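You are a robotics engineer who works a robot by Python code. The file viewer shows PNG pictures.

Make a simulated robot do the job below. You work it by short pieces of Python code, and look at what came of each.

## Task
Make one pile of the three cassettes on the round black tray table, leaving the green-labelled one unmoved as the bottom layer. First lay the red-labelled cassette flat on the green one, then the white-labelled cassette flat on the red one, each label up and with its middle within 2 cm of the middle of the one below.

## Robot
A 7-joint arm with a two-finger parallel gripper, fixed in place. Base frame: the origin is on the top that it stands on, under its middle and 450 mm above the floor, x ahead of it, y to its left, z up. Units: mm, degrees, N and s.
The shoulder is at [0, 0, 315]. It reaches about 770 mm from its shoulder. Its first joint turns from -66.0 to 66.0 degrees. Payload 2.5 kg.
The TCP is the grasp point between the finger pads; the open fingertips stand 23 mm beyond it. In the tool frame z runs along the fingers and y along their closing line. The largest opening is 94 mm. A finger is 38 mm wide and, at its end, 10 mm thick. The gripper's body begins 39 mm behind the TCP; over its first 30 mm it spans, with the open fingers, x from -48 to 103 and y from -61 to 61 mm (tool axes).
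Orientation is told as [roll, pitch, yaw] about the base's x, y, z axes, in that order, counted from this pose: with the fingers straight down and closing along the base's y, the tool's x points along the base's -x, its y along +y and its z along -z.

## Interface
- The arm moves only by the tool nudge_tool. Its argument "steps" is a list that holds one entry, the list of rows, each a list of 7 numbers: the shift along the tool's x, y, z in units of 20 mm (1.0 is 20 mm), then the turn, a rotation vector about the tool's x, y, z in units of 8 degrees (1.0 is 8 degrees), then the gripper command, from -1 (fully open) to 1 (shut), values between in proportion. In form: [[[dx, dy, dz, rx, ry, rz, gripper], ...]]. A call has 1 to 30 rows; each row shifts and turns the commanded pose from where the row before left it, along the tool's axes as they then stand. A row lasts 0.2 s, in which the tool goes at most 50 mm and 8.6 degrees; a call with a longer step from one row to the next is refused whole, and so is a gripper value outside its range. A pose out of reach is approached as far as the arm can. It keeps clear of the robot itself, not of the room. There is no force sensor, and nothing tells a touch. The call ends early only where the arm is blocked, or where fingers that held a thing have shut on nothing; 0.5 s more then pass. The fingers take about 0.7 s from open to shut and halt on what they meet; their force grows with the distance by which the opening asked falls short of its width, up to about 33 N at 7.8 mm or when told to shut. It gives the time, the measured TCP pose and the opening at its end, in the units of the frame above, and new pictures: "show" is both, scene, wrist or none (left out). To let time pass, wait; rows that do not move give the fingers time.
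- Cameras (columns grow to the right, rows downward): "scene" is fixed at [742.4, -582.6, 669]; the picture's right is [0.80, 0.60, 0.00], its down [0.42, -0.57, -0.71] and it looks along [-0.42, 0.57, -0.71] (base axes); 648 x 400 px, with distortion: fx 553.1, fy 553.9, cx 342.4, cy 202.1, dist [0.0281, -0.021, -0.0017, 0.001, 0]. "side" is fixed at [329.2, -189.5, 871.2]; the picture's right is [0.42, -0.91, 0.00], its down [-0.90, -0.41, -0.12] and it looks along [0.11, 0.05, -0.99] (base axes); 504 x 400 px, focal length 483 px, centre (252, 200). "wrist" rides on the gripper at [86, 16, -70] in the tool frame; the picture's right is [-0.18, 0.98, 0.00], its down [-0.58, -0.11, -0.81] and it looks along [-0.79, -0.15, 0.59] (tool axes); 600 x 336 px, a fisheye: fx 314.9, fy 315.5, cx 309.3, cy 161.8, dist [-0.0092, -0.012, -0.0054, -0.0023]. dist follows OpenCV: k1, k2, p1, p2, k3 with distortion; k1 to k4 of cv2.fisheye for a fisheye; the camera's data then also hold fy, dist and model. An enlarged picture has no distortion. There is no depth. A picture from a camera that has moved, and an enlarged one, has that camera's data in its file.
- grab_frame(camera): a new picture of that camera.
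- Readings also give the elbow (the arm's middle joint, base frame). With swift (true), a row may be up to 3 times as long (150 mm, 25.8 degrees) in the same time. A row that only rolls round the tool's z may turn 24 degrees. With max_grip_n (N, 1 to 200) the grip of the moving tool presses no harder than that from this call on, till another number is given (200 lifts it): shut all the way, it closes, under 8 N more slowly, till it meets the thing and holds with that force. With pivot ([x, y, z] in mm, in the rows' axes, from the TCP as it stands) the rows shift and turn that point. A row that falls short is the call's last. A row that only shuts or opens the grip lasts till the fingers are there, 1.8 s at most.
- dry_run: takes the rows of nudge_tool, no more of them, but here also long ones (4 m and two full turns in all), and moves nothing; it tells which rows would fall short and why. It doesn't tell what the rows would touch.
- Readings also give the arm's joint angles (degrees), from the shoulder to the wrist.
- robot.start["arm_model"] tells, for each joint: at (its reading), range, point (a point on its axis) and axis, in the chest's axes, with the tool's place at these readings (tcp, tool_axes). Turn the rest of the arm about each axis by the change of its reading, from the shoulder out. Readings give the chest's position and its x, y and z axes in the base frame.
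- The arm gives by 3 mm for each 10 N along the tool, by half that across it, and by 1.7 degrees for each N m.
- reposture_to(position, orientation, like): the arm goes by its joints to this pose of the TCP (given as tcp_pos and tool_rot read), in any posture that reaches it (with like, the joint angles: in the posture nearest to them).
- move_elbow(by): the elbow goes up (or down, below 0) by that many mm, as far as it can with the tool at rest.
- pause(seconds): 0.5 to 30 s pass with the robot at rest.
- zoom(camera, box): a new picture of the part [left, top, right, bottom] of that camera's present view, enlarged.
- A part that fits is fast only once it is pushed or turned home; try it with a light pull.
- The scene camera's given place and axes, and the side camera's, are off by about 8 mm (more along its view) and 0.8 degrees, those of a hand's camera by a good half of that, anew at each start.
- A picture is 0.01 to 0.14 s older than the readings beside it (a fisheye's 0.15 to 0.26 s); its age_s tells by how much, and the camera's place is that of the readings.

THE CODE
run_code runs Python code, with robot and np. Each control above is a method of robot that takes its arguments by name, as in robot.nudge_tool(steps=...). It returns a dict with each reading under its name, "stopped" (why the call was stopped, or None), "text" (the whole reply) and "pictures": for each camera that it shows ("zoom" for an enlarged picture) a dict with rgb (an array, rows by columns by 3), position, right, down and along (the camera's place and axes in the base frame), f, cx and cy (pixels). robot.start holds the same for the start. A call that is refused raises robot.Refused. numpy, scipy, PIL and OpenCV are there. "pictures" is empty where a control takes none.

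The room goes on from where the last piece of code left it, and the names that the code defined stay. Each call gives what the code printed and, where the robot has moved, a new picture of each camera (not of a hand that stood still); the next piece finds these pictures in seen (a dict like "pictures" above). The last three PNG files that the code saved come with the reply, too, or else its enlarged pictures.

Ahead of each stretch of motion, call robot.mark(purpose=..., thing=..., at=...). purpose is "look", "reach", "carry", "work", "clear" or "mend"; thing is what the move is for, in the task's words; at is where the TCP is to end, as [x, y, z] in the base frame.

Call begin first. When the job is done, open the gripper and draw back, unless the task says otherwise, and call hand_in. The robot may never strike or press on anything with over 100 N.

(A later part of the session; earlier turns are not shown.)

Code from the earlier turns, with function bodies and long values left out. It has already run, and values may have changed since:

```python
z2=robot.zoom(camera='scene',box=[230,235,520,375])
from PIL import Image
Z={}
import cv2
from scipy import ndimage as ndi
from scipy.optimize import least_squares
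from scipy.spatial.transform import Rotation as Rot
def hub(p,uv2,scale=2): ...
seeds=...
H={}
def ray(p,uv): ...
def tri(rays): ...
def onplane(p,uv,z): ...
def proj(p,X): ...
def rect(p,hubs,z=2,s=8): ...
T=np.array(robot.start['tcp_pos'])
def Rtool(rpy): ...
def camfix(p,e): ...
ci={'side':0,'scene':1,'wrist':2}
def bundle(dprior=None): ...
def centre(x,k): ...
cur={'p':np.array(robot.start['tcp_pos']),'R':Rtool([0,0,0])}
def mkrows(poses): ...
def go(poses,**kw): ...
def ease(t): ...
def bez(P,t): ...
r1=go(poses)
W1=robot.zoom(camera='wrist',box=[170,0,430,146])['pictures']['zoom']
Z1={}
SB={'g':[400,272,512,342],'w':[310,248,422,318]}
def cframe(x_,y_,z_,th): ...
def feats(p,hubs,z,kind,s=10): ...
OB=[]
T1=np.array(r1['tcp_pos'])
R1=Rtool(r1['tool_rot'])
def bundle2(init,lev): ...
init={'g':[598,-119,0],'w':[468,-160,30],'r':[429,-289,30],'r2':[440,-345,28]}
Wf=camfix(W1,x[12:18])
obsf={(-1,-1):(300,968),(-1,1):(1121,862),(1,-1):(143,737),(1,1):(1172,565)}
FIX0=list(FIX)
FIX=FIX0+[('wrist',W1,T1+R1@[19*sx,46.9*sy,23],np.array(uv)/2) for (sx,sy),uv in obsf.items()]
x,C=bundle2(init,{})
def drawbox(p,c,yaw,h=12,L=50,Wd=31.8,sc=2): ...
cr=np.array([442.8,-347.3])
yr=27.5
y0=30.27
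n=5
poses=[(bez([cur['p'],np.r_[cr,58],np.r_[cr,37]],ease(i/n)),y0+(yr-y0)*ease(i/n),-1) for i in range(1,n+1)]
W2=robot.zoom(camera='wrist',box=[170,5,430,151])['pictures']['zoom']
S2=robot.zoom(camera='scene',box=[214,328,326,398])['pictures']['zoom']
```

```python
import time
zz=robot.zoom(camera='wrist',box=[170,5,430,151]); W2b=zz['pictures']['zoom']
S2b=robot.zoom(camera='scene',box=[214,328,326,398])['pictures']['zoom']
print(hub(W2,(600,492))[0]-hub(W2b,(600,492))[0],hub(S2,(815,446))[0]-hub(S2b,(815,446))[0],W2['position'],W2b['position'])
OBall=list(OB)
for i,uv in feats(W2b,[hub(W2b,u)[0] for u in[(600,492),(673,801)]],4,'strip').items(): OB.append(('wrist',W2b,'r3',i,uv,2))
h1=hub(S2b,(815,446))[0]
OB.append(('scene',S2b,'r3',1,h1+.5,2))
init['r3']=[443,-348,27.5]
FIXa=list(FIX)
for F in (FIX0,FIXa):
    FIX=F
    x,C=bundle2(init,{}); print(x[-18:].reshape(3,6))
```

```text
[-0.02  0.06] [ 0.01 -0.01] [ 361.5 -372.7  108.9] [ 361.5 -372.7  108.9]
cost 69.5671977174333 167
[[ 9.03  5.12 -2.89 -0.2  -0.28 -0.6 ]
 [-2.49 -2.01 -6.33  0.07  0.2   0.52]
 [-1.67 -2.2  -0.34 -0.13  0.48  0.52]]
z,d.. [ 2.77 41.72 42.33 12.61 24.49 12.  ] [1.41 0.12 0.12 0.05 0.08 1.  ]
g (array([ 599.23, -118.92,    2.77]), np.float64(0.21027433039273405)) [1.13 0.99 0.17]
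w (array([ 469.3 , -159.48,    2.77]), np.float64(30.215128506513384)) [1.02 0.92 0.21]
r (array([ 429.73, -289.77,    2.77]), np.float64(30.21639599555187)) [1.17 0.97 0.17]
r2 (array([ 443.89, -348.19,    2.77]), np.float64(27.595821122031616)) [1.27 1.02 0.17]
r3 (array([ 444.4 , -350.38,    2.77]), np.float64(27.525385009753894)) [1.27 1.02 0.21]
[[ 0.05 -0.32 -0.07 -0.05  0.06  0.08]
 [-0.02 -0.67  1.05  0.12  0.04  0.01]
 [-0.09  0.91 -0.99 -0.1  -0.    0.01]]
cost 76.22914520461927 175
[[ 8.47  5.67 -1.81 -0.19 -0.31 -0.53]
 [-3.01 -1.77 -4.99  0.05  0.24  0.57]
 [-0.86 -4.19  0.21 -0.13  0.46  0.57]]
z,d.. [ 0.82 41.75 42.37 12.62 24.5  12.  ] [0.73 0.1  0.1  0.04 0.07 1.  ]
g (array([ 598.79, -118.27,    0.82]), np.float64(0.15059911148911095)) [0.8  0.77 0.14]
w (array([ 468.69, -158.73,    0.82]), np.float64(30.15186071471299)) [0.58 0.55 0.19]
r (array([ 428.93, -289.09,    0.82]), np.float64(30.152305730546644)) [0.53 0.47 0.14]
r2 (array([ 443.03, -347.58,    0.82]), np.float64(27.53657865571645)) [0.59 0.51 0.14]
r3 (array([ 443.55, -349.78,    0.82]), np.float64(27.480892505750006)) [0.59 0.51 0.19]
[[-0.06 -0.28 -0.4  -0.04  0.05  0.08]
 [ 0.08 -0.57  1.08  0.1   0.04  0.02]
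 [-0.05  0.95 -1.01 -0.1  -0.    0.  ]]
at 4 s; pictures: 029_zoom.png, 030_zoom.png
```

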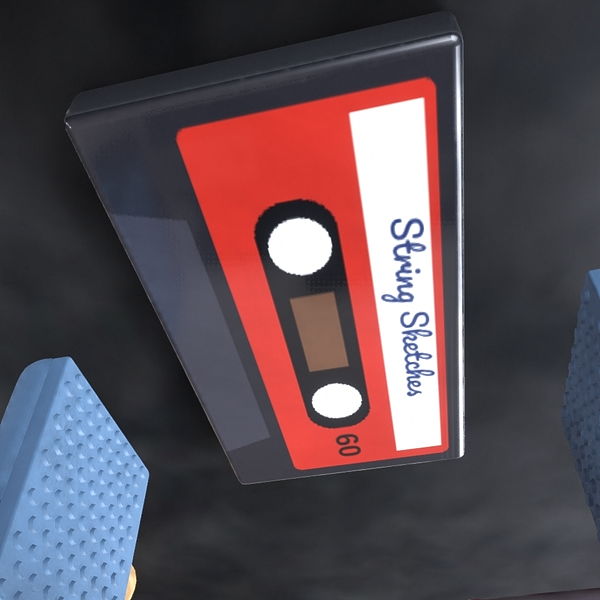

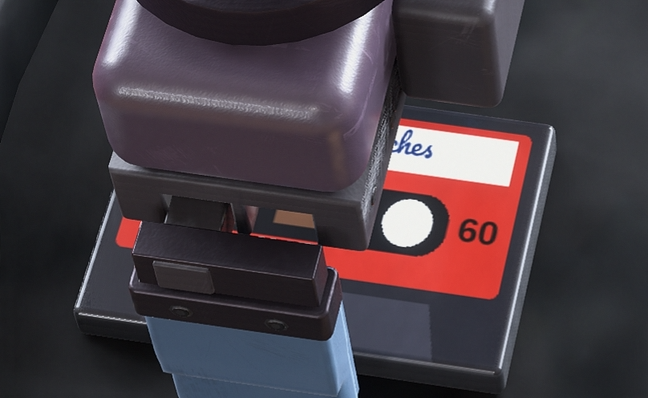

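```python
OB=[(c,p,('r2w' if (k=='r2' and c=='wrist') else k),i,uv,s) for c,p,k,i,uv,s in OB if not(k=='r2' and c=='side')]
init['r2w']=init['r2']
for F in (FIX0,FIXa):
    FIX=F
    x,C=bundle2(init,{}); print(x[-18:].reshape(3,6))
```

```text
cost 34.67377540108471 165
[[ 0.85  1.86 -3.51 -0.42  0.25 -0.66]
 [-2.07 -2.93 -6.15  0.    0.17  0.5 ]
 [-1.56 -2.47 -0.58 -0.14  0.46  0.51]]
z,d.. [ 2.67 41.73 42.35 12.6  24.48 12.  ] [1.52 0.12 0.12 0.05 0.08 1.  ]
g (array([ 599.18, -118.85,    2.67]), np.float64(0.24127283099160454)) [1.19 1.09 0.17]
w (array([ 469.26, -159.46,    2.67]), np.float64(30.23761980329771)) [1.1  1.04 0.21]
r (array([ 429.76, -289.83,    2.67]), np.float64(30.248590298035403)) [1.27 1.06 0.17]
r2 (array([ 443.89, -348.14,    2.67]), np.float64(27.607536056102447)) [1.37 1.1  0.18]
r3 (array([ 444.4 , -350.35,    2.67]), np.float64(27.51533352050736)) [1.37 1.08 0.22]
r2w (array([ 443.09, -348.44,    2.67]), np.float64(27.565000258230757)) [1.61 1.17 0.23]
[[ 0.06 -0.21  0.04 -0.06  0.07  0.05]
 [-0.   -0.91  0.67  0.14  0.03  0.04]
 [-0.11  1.04 -0.72 -0.12 -0.01  0.01]]
cost 41.492237229384315 173
[[ 0.55  2.28 -2.42 -0.41  0.2  -0.61]
 [-2.38 -2.73 -4.8  -0.02  0.2   0.53]
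 [-0.87 -4.19  0.08 -0.14  0.46  0.54]]
z,d.. [ 0.88 41.76 42.38 12.6  24.49 12.  ] [0.73 0.1  0.1  0.04 0.07 1.  ]
g (array([ 598.84, -118.11,    0.88]), np.float64(0.2070267983035259)) [0.86 0.83 0.14]
w (array([ 468.79, -158.68,    0.88]), np.float64(30.201110255465558)) [0.62 0.61 0.19]
r (array([ 429.16, -289.11,    0.88]), np.float64(30.210142121292805)) [0.58 0.54 0.14]
r2 (array([ 443.26, -347.46,    0.88]), np.float64(27.56989345271271)) [0.64 0.58 0.15]
r3 (array([ 443.77, -349.69,    0.88]), np.float64(27.501812317298665)) [0.64 0.57 0.21]
r2w (array([ 442.43, -347.95,    0.88]), np.float64(27.538345059942273)) [0.74 0.71 0.21]
[[-0.02 -0.19 -0.28 -0.05  0.06  0.06]
 [-0.   -0.85  0.63  0.13  0.02  0.03]
 [-0.02  1.1  -0.73 -0.12  0.    0.01]]
at 4 s; pictures: none, as the robot has not moved
```

```python
def mkrows(poses):
    p,R=cur['p'].copy(),cur['R'].copy(); rows=[]
    for q,(pit,yaw),g in poses:
        R2=Rtool([0,pit,yaw])
        rows.append([*map(float,R.T@(np.array(q)-p)/20),*map(float,np.degrees(Rot.from_matrix(R.T@R2).as_rotvec())/8),float(g)])
        p,R=np.array(q,float),R2
    return rows,p,R
for pit,off in((0,0),(-7,13),(-7,5),(-5,13)):
    rows,_,_=mkrows([([599-off,-118.3,70],(pit,0),-1),([599-off,-118.3,28],(pit,0),-1)])
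    print(pit,off,robot.dry_run(steps=[rows])['text'])
p=camfix(z2['pictures']['zoom'],x[6:12])
B=onplane(p,(324,61),-10); print(B)
for z_ in(10,20,30,40): print(z_,proj(p,np.r_[B[:2],z_]))
im=(255*(p['rgb']/255.)**.5).astype(np.uint8); Image.fromarray(im[:130,200:450]).resize((1000,520),Image.BICUBIC).save('a.png')
```

```text
0 0 would fall short: row 1, 2 (row 1: the arm is stretched; short by 26.0 mm and 3.0 degrees; no clear posture reaches the last pose from here; it does with the tool turned by [0.0, -30.0, 0.0] degrees about the base axes)
-7 13 every row is in reach
-7 5 every row is in reach
-5 13 every row is in reach
[432.4  -81.04 -10.  ]
10 [325.05  42.69]
20 [325.58  33.33]
30 [326.12  23.81]
40 [326.67  14.13]
at 4 s; pictures: scene, wrist, side, a.png
```

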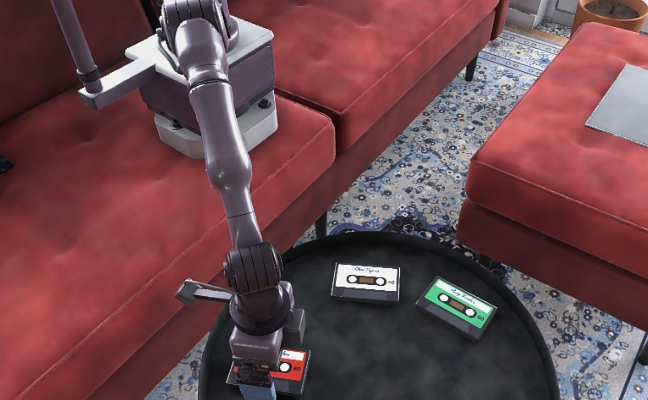

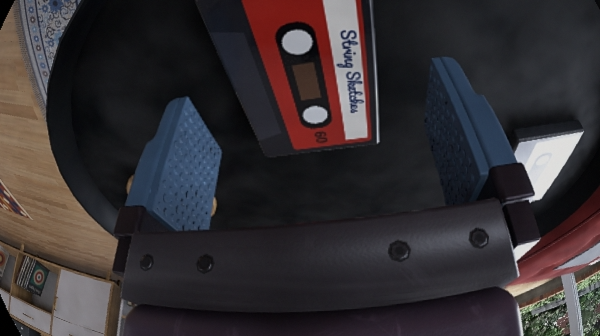

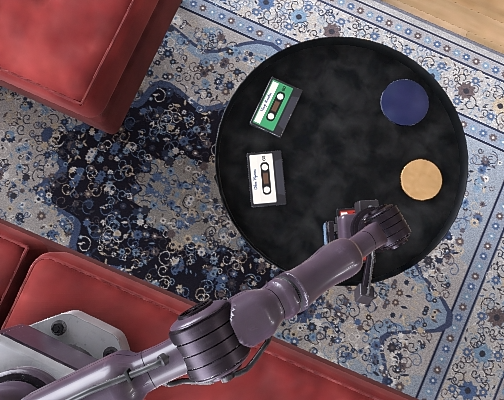

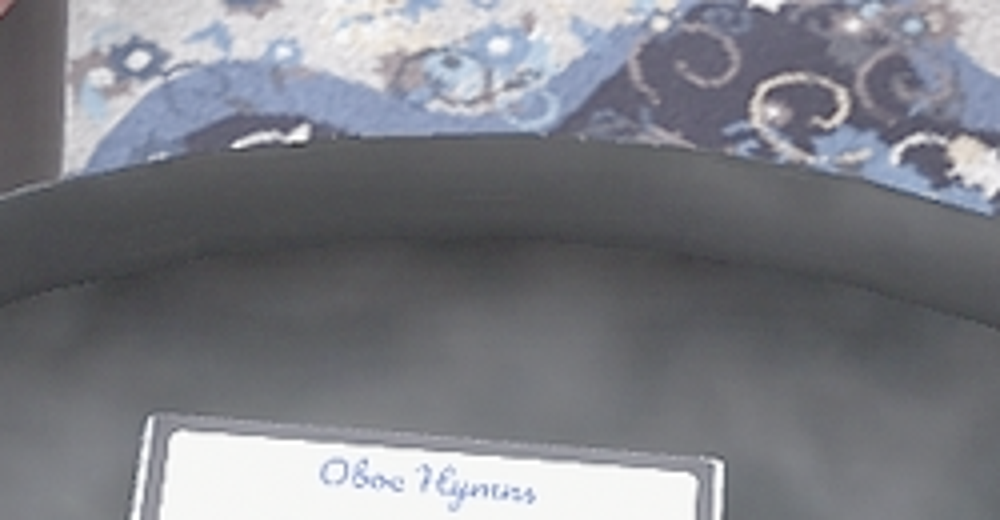

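```python
ws=robot.start['pictures']['wrist']; Rs=Rtool(robot.start['tool_rot'])
camM=lambda p:np.stack([p['right'],p['down'],p['along']],1)
CT=Rs.T@camM(ws); PT=Rs.T@(ws['position']-T)
def toolpose(p):
    R=camM(p)@CT.T; return p['position']-R@PT,R
print(PT,toolpose(W1)[0],toolpose(W2b)[0])
Tt,Rt=toolpose(W1)
FIX=FIX0+[('wrist',W1,Tt+Rt@[19*sx,46.9*sy,23],np.array(uv)/2) for (sx,sy),uv in obsf.items()]
OB=[o for o in OB if o[2] not in('r2w','r2')]; init.pop('r2w');init.pop('r2')
x,C=bundle2(init,{}); print(x[-18:].reshape(3,6))
```

```text
[ 86.85  15.95 -70.25] [ 430.71 -290.06   61.74] [ 446.12 -346.51   39.  ]
cost 30.847897174667224 149
[[ 1.68  1.35 -4.49 -0.4   0.22 -0.74]
 [-0.97 -2.55 -7.72 -0.03  0.13  0.43]
 [-2.23 -1.8   0.2  -0.17  0.51  0.47]]
z,d.. [ 1.7  41.81 42.44 12.62 24.53 12.  ] [0.8  0.11 0.1  0.05 0.08 1.  ]
g (array([ 600.44, -118.48,    1.7 ]), np.float64(0.3328440419399926)) [0.88 0.86 0.14]
w (array([ 470.28, -159.4 ,    1.7 ]), np.float64(30.33020774010744)) [0.63 0.63 0.19]
r (array([ 430.87, -290.12,    1.7 ]), np.float64(30.33719560813059)) [0.59 0.54 0.14]
r3 (array([ 445.6 , -350.74,    1.7 ]), np.float64(27.55966496242576)) [0.64 0.57 0.21]
[[ 0.2  -0.48 -0.09  0.01  0.13  0.07]
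 [-0.   -0.   -0.   -0.   -0.    0.  ]
 [-0.21  0.43 -0.44 -0.03 -0.02  0.01]]
at 4 s; pictures: none, as the robot has not moved
```

```python
cur['p']=np.array([445.3,-347.3,39.0])
OFF=11; PIT=-7; ZG=18.3
def grasp_pt(c,yaw,z): 
    t=np.radians(yaw); return np.array([c[0]-OFF*np.cos(t),c[1]-OFF*np.sin(t),z])
G=grasp_pt([445.1,-350.5],27.5,ZG)
robot.mark(purpose='reach',thing='red-labelled cassette',at=[float(round(v,1)) for v in G])
n=4
poses=[(bez([cur['p'],np.r_[G[:2],33],G],ease(i/n)),(PIT*ease(min(1,i/3)),27.5),-1) for i in range(1,n+1)]
poses.append((G,(PIT,27.5),1))
r3=go(poses,max_grip_n=20)
W3=robot.zoom(camera='wrist',box=[150,20,470,200])['pictures']['zoom']
print(toolpose(W3)[0])
drawbox(camfix(W3,x[12:18]),*C['r3'],h=11).save('a.png')
```

```text
cmd [ 435.34 -355.58   18.3 ] | time_s: 6.5
tcp_pos: [433.1, -356.0, 19.5]
tool_rot: [0.0, -7.0, 27.5]
finger_gap: 63.2
joint angles: [45.4, 78.3, 9.4, 49.7, -3.4, 49.9, -69.1]
elbow: [212.4, -210.2, 351.1]
joints allow a turn about the tool's z of: [260.0, -120.0]
chest position: [0.8, 0.2, 315.0]
chest axes: [[1.0, 0.0, 0.0], [0.0, 1.0, 0.0], [0.0, 0.0, 1.0]]
[ 434.51 -355.75   19.11]
at 7 s; pictures: scene, wrist, side, a.png
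```

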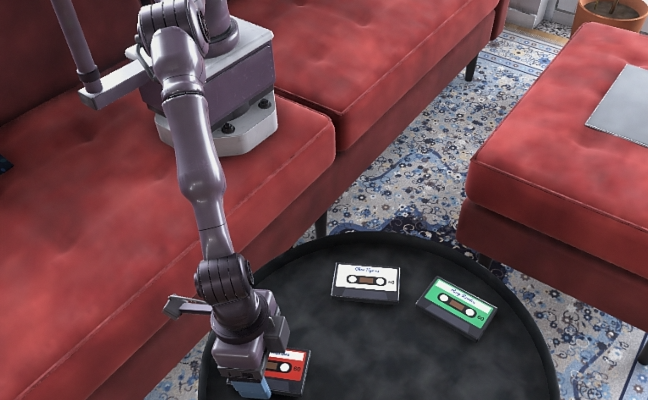

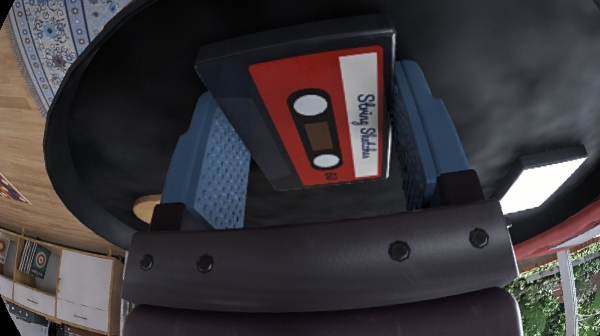

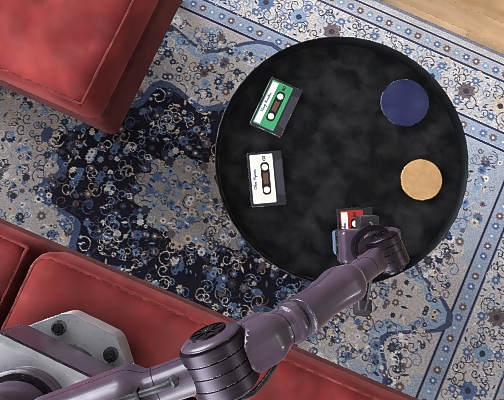

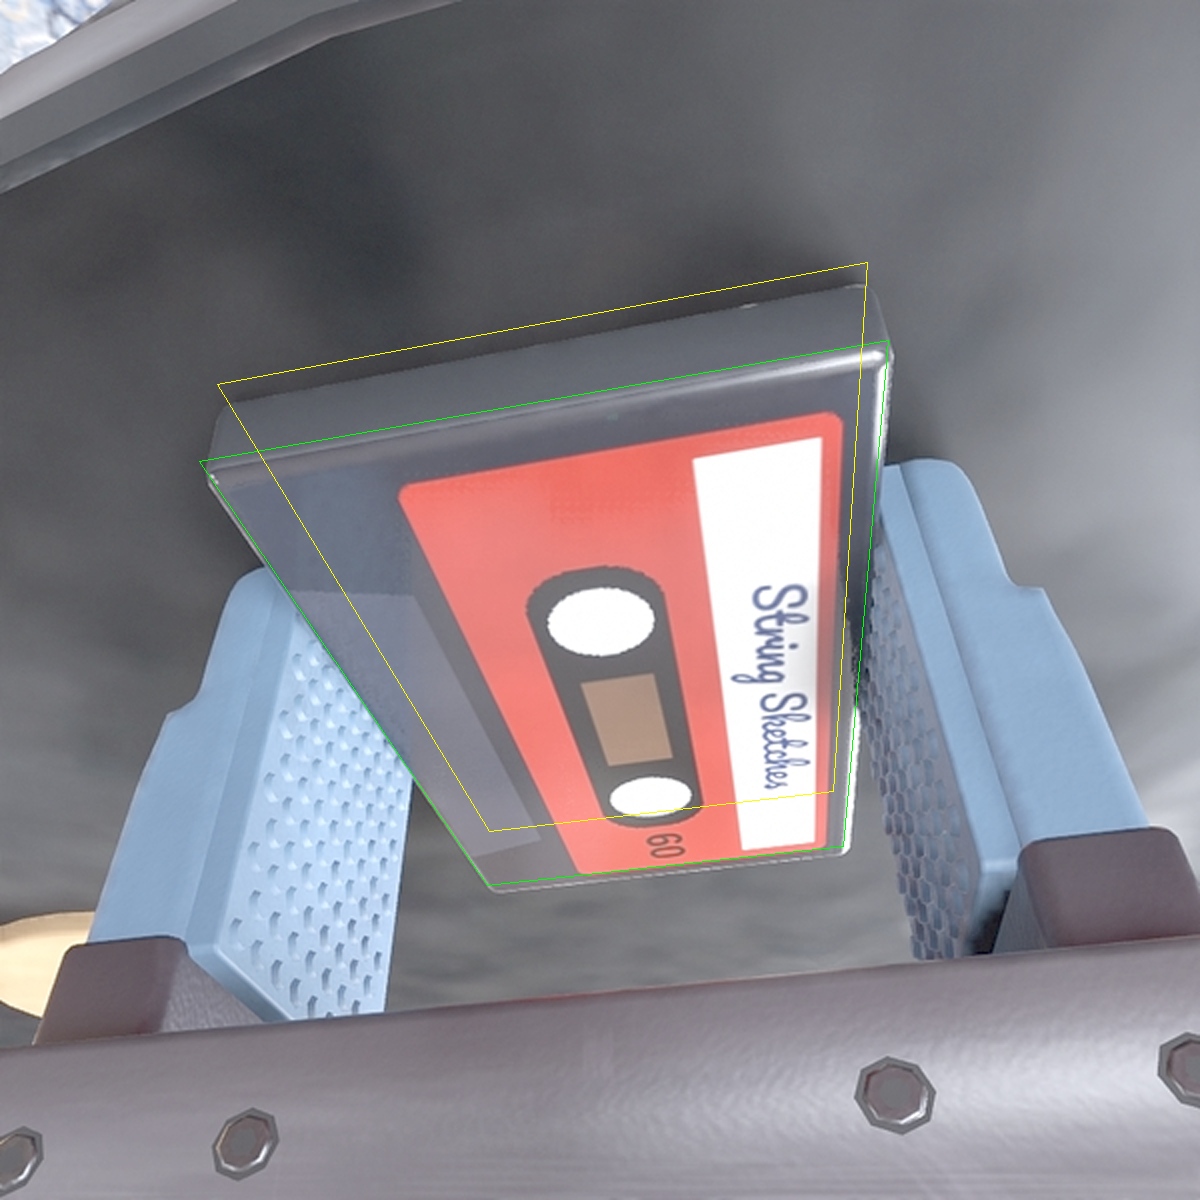

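```python
cg=np.array([600.0,-118.3]); yg=0.3
P=grasp_pt(cg,yg,ZG+11.5)
robot.mark(purpose='carry',thing='red-labelled cassette',at=[float(round(v,1)) for v in P])
n=11
Pa=P+[0,0,16]
poses=[(bez([G,G+[0,0,70],Pa+[0,0,50],Pa],ease(i/n)),(PIT,27.5+(yg-27.5)*ease(ease(i/n))),1) for i in range(1,n+1)]
rows,_,_=mkrows(poses); print(np.linalg.norm(np.array(rows)[:,:3],axis=1)*20)
if np.linalg.norm(np.array(rows)[:,:3],axis=1).max()*20>48:
    n=14
    poses=[(bez([G,G+[0,0,70],Pa+[0,0,50],Pa],ease(i/n)),(PIT,27.5+(yg-27.5)*ease(ease(i/n))),1) for i in range(1,n+1)]
    rows,_,_=mkrows(poses)
print(np.array([p[0] for p in poses]))
d=robot.dry_run(steps=[rows])['text']; print(d)
if 'every row' in d:
    r4=go(poses)
    W4=robot.zoom(camera='wrist',box=[150,20,470,200])['pictures']['zoom']
    S4=robot.zoom(camera='scene',box=[395,255,523,345])['pictures']['zoom']
    print(toolpose(W4)[0])
    print([hub(W4,u)[0]-hub(W3,u)[0] for u in((601,621),(650,796))])
    drawbox(camfix(W4,x[12:18]),*C['g'],h=11).save('a.png')
    drawbox(camfix(S4,x[6:12]),*C['g'],h=11).save('b.png')
```

```text
[ 4.81 13.33 24.17 39.08 52.36 57.41 51.51 37.23 21.18 10.07  3.43]
[[ 435.44 -355.43   21.32]
 [ 436.71 -353.48   29.36]
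 [ 441.26 -346.44   40.49]
 [ 451.07 -331.31   52.6 ]
 [ 466.91 -306.85   63.71]
 [ 488.01 -274.26   72.21]
 [ 512.17 -236.97   77.05]
 [ 536.33 -199.67   77.81]
 [ 557.43 -167.09   74.75]
 [ 573.28 -142.63   68.72]
 [ 583.08 -127.5    61.1 ]
 [ 587.64 -120.46   53.58]
 [ 588.9  -118.51   47.95]
 [ 589.   -118.36   45.8 ]]
every row is in reach
cmd [ 589.   -118.36   45.8 ] | time_s: 9.7
tcp_pos: [588.0, -117.8, 46.4]
tool_rot: [0.1, -7.1, 0.3]
finger_gap: 63.2
joint angles: [11.8, 81.8, 0.1, 35.9, 1.8, 55.3, -13.0]
elbow: [292.4, -59.4, 333.5]
joints allow a turn about the tool's z of: [190.0, -170.0]
chest position: [0.8, 0.2, 315.0]
chest axes: [[1.0, 0.0, 0.0], [0.0, 1.0, 0.0], [0.0, 0.0, 1.0]]
[ 589.19 -117.62   46.58]
[array([-0.08,  0.01]), array([ 0.02, -0.02])]
at 10 s; pictures: scene, wrist, side, a.png, b.png
```

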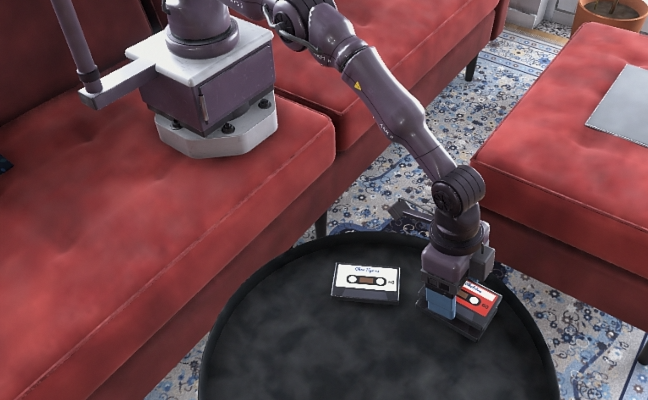

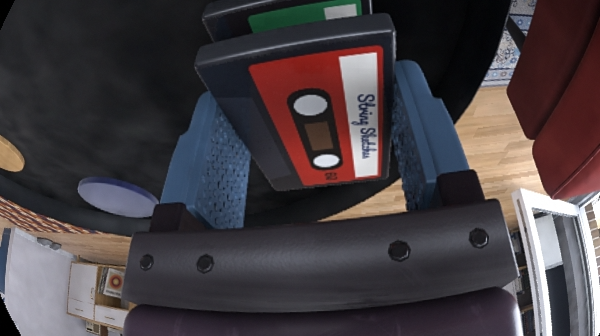

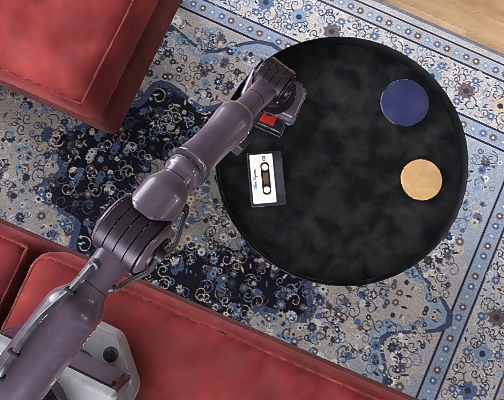

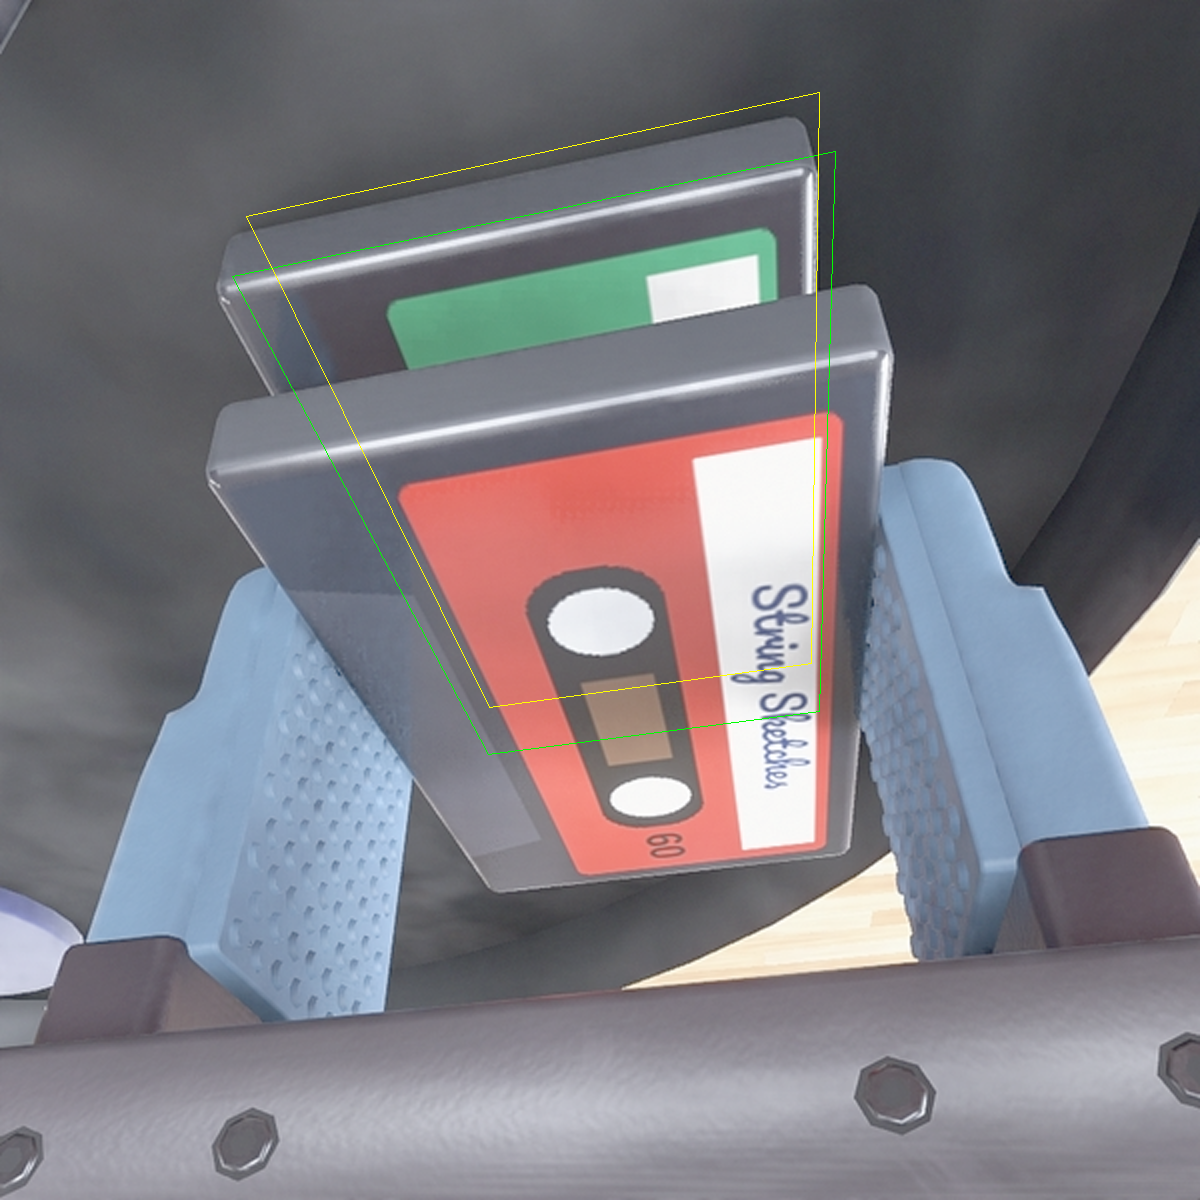

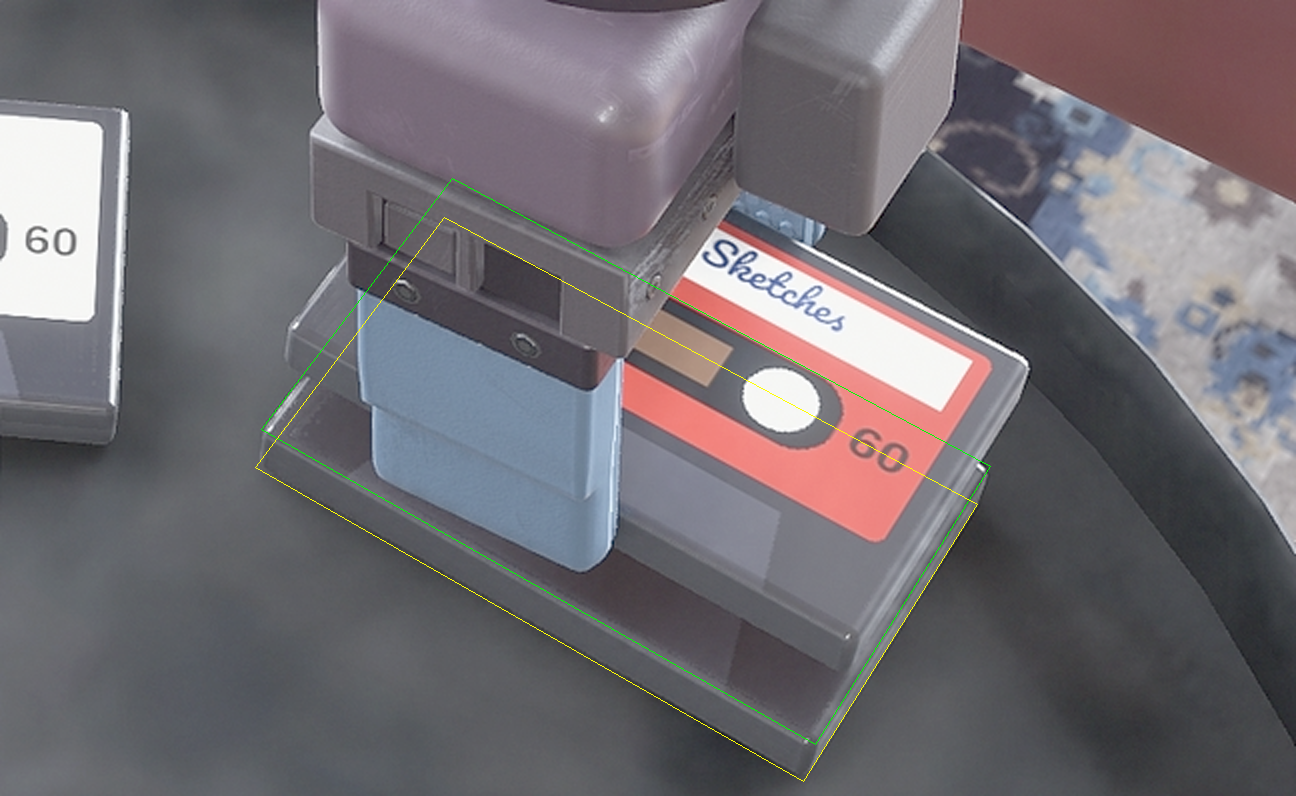

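```python
ps=camfix(Z['scene','g'],x[6:12])
print([onplane(ps,np.array(u)/2,-9) for u in((815,0),(935,80),(1100,218),(1296,420))])
P=np.array([589.3,-120.2,ZG+10.6])
robot.mark(purpose='carry',thing='red-labelled cassette',at=[float(round(v,1)) for v in P])
n=4
poses=[(bez([Pa,np.r_[P[:2],40],P],ease(i/n)),(PIT,yg),1) for i in range(1,n+1)]
r5=go(poses)
W5=robot.zoom(camera='wrist',box=[150,20,470,200])['pictures']['zoom']
S5=robot.zoom(camera='scene',box=[400,272,512,342])['pictures']['zoom']
print(toolpose(W5)[0])
print([hub(W5,u)[0]-hub(W3,u)[0] for u in((601,621),(650,796))])
def show(p,n_,sc=2): Image.fromarray(cv2.resize((255*(p['rgb']/255.)**.6).astype(np.uint8),None,fx=sc,fy=sc,interpolation=cv2.INTER_CUBIC)).save(n_+'.png')
show(W5,'a');show(S5,'b')
```

```text
[array([586.36, -42.53,  -9.  ]), array([605.65, -45.17,  -9.  ]), array([633.46, -52.87,  -9.  ]), array([667.6 , -67.09,  -9.  ])]
cmd [ 589.3 -120.2   28.9] | time_s: 10.8
tcp_pos: [588.8, -120.9, 30.8]
tool_rot: [0.1, -7.1, 0.3]
finger_gap: 63.2
joint angles: [12.0, 84.9, 0.1, 32.7, 1.8, 55.5, -13.3]
elbow: [297.1, -64.2, 315.9]
joints allow a turn about the tool's z of: [190.0, -170.0]
chest position: [0.8, 0.2, 315.0]
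chest axes: [[1.0, 0.0, 0.0], [0.0, 1.0, 0.0], [0.0, 0.0, 1.0]]
[ 588.73 -120.69   29.72]
[array([-0.05,  0.11]), array([ 0.04, -0.04])]
at 11 s; pictures: scene, wrist, side, a.png, b.png
```

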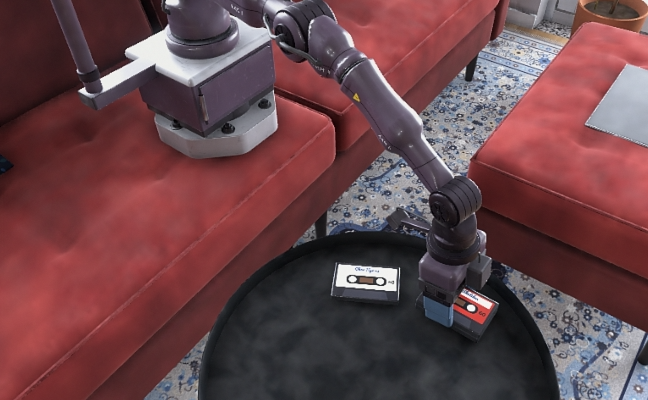

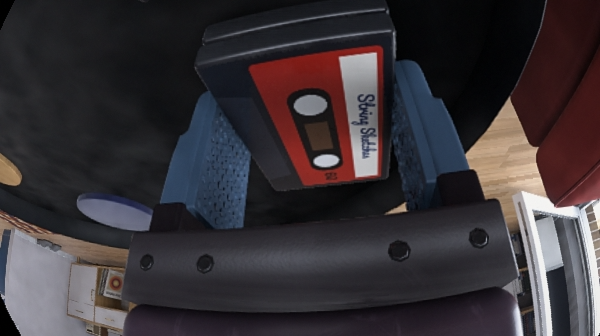

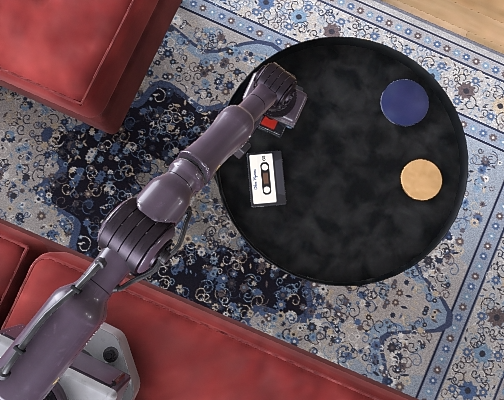

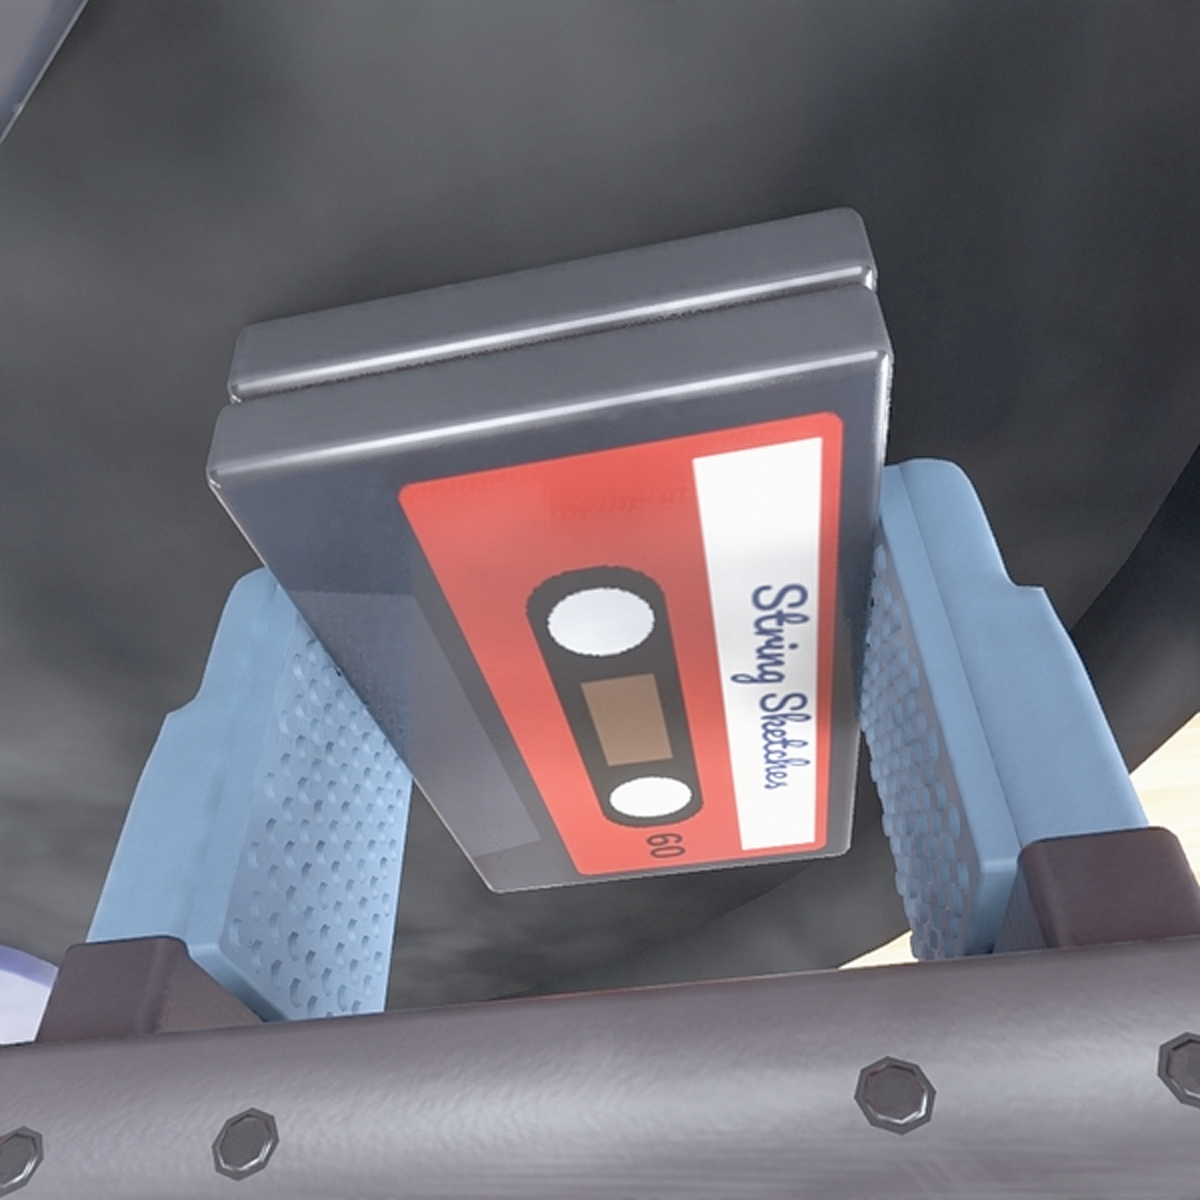

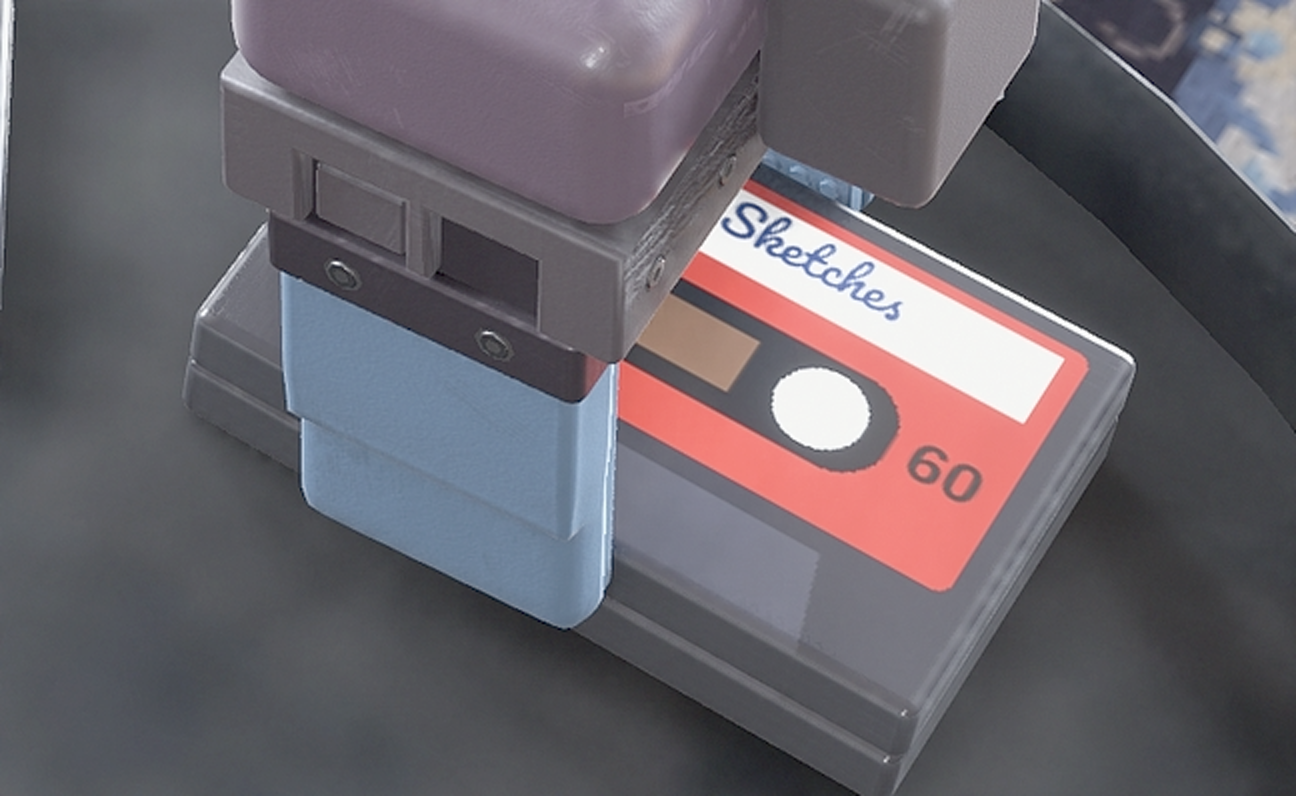

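```python
pts=np.array([[586.36,-42.53],[605.65,-45.17],[633.46,-52.87],[667.6,-67.09],[432.4,-81.04]]+[list(onplane(camfix(z2['pictures']['zoom'],x[6:12]),u,-9)[:2]) for u in((200,76),(60,160))])
s=least_squares(lambda c:np.linalg.norm(pts-c[:2],axis=1)-c[2],[570,-280,235]); print(s.x,s.fun)
p=robot.zoom(camera='scene',box=SB['w'])['pictures']['zoom']
dw=[hub(p,uv)[0]-H['scene','w'][i] for i,uv in enumerate(seeds['scene','w'])]; print(dw)
yw=30.3
Gw=grasp_pt([470.3,-160.3],yw,ZG)
o,ex,ey=cframe(*Gw,yw); clr=s.x[2]-max(np.linalg.norm((o+a*ex+61*ey)[:2]-s.x[:2]) for a in(-19,19)); print('rim clearance',clr)
if np.abs(dw).max()<2 and clr>6:
    robot.mark(purpose='clear',thing='red-labelled cassette',at=[float(round(v,1)) for v in P])
    go([(P,(PIT,yg),-1)])
    robot.mark(purpose='reach',thing='white-labelled cassette',at=[float(round(v,1)) for v in Gw])
    Ga=Gw+[0,0,24]; n=9
    poses=[(bez([P,P+[0,0,55],Ga+[0,0,40],Ga],ease(i/n)),(PIT,yg+(yw-yg)*ease(ease(i/n))),-1) for i in range(1,n+1)]
    print(np.array([np.r_[p[0],p[1][1]] for p in poses]))
    r6=go(poses)
    W6=robot.zoom(camera='wrist',box=[170,5,430,151])['pictures']['zoom']
    S6=robot.zoom(camera='scene',box=[400,272,512,342])['pictures']['zoom']
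    print(toolpose(W6)[0])
    drawbox(camfix(W6,x[12:18]),*C['w'],h=11).save('a.png'); show(S6,'b')
```

```text
[ 560.2  -261.93  221.68] [-0.72 -0.2  -0.15  0.8  -0.2   1.   -0.53]
[array([-0.02, -0.  ]), array([-0.02,  0.  ])]
rim clearance 19.562584597063847
cmd [ 589.3 -120.2   28.9] | time_s: 11.6
tcp_pos: [588.8, -121.1, 30.5]
tool_rot: [0.2, -7.0, 0.3]
finger_gap: 93.9
joint angles: [12.1, 85.1, 0.1, 32.4, 1.8, 55.7, -13.3]
elbow: [297.7, -65.7, 313.0]
joints allow a turn about the tool's z of: [190.0, -170.0]
chest position: [0.8, 0.2, 315.0]
chest axes: [[1.0, 0.0, 0.0], [0.0, 1.0, 0.0], [0.0, 0.0, 1.0]]
[[ 588.86 -120.36   34.36    0.4 ]
 [ 583.68 -122.2    47.06    1.61]
 [ 567.87 -127.81   60.58    5.3 ]
 [ 540.9  -137.39   69.5    11.6 ]
 [ 509.2  -148.66   70.99   19.  ]
 [ 482.24 -158.24   65.35   25.3 ]
 [ 466.43 -163.85   55.57   28.99]
 [ 461.25 -165.69   46.28   30.2 ]
 [ 460.8  -165.85   42.3    30.3 ]]
cmd [ 460.8  -165.85   42.3 ] | time_s: 13.9
tcp_pos: [459.2, -165.3, 43.3]
tool_rot: [0.1, -6.9, 30.2]
finger_gap: 94.0
joint angles: [28.0, 61.1, 9.3, 82.7, -4.9, 32.5, -50.1]
elbow: [246.9, -127.7, 436.1]
joints allow a turn about the tool's z of: [260.0, -160.0]
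chest position: [0.8, 0.2, 315.0]
chest axes: [[1.0, 0.0, 0.0], [0.0, 1.0, 0.0], [0.0, 0.0, 1.0]]
[ 460.19 -165.44   44.2 ]
at 14 s; pictures: scene, wrist, side, a.png, b.png
```

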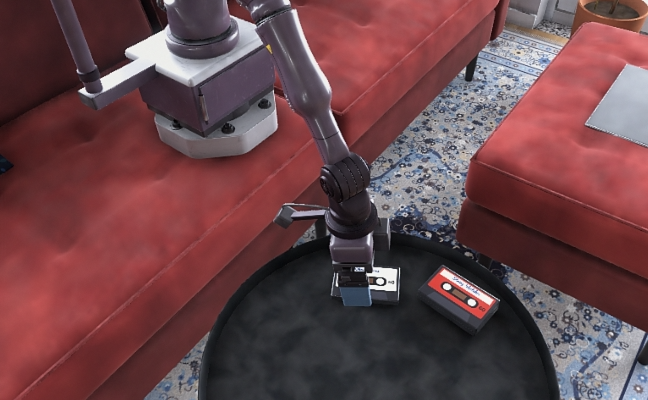

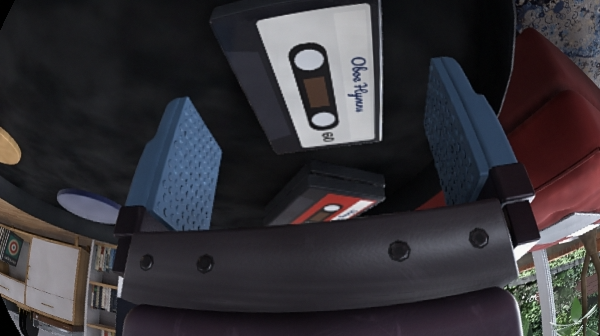

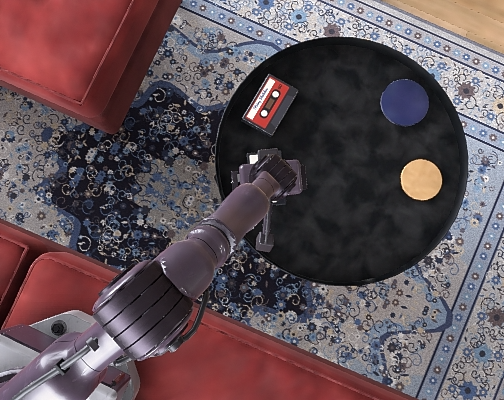

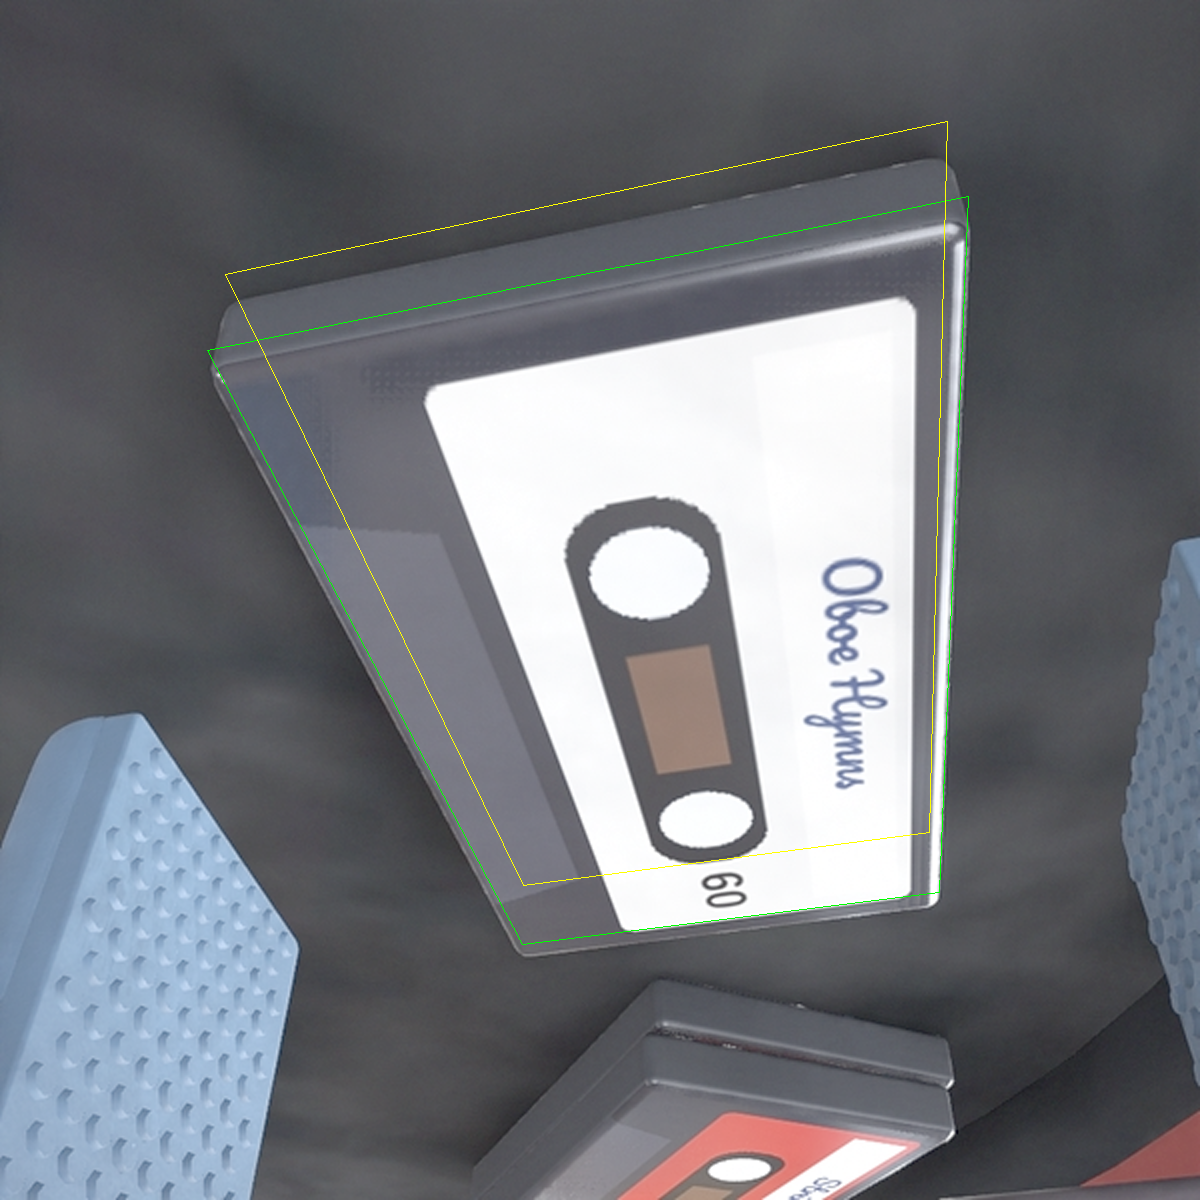

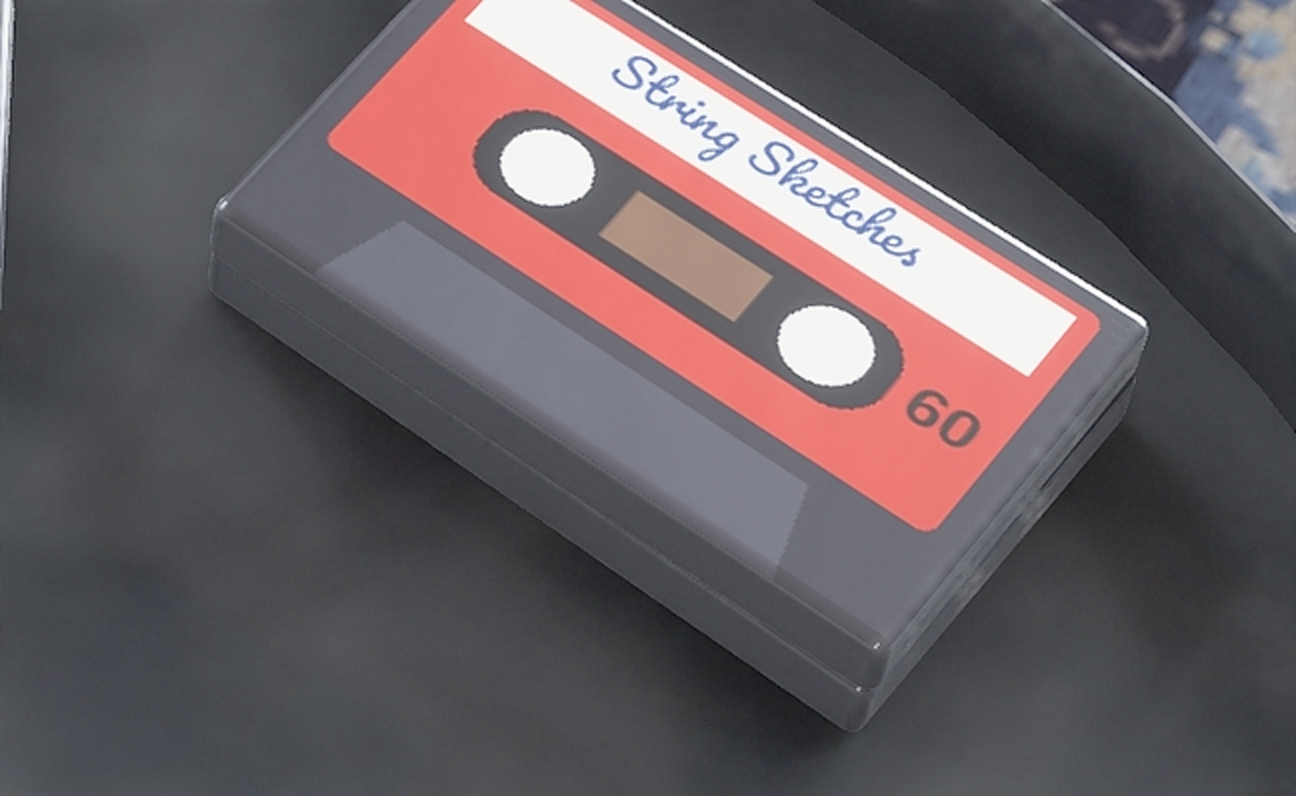

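```python
def pose_from(p,cam,sd,z):
    q=camfix(p,x[6*ci[cam]:6*ci[cam]+6])
    A,B=[onplane(q,hub(p,u)[0]+.5,z) for u in sd]
    th=np.degrees(np.arctan2(*(B-A)[1::-1])); o,ex,ey=cframe(*(A+B)/2,th)
    return o-1.5*ey,round(th,2),round(np.linalg.norm(B-A),2)
print('red on pile, scene',pose_from(S6,'scene',[(547,167),(826,346)],12.6))
print('green at start',pose_from(Z['scene','g'],'scene',seeds['scene','g'],1.7))
D6=robot.zoom(camera='side',box=[226,68,314,138])['pictures']['zoom']; show(D6,'a')
q=camfix(S6,x[6:12])
for nm,uvs in(('green now',[(213,252),(859,690)]),('green start',[(194,359),(886,760)])):
    print(nm,[onplane(q,np.array(u)/2,1.2) for u in uvs])
W6b=robot.zoom(camera='wrist',box=[260,150,400,228])['pictures']['zoom']; show(W6b,'b')
print(r6['stopped'],D6['age_s'],S6['age_s'],W6b['age_s'])
```

```text
red on pile, scene (array([ 596.81, -107.81,   12.6 ]), np.float64(-4.9), np.float64(41.79))
green at start (array([ 600.47, -118.51,    1.7 ]), np.float64(0.32), np.float64(41.82))
green now [array([ 544.78, -133.82,    1.2 ]), array([ 642.1 , -143.02,    1.2 ])]
green start [array([ 551.4 , -149.55,    1.2 ]), array([ 649.19, -149.86,    1.2 ])]
None 0.064 0.098 0.186
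at 14 s; pictures: a.png, b.png
```

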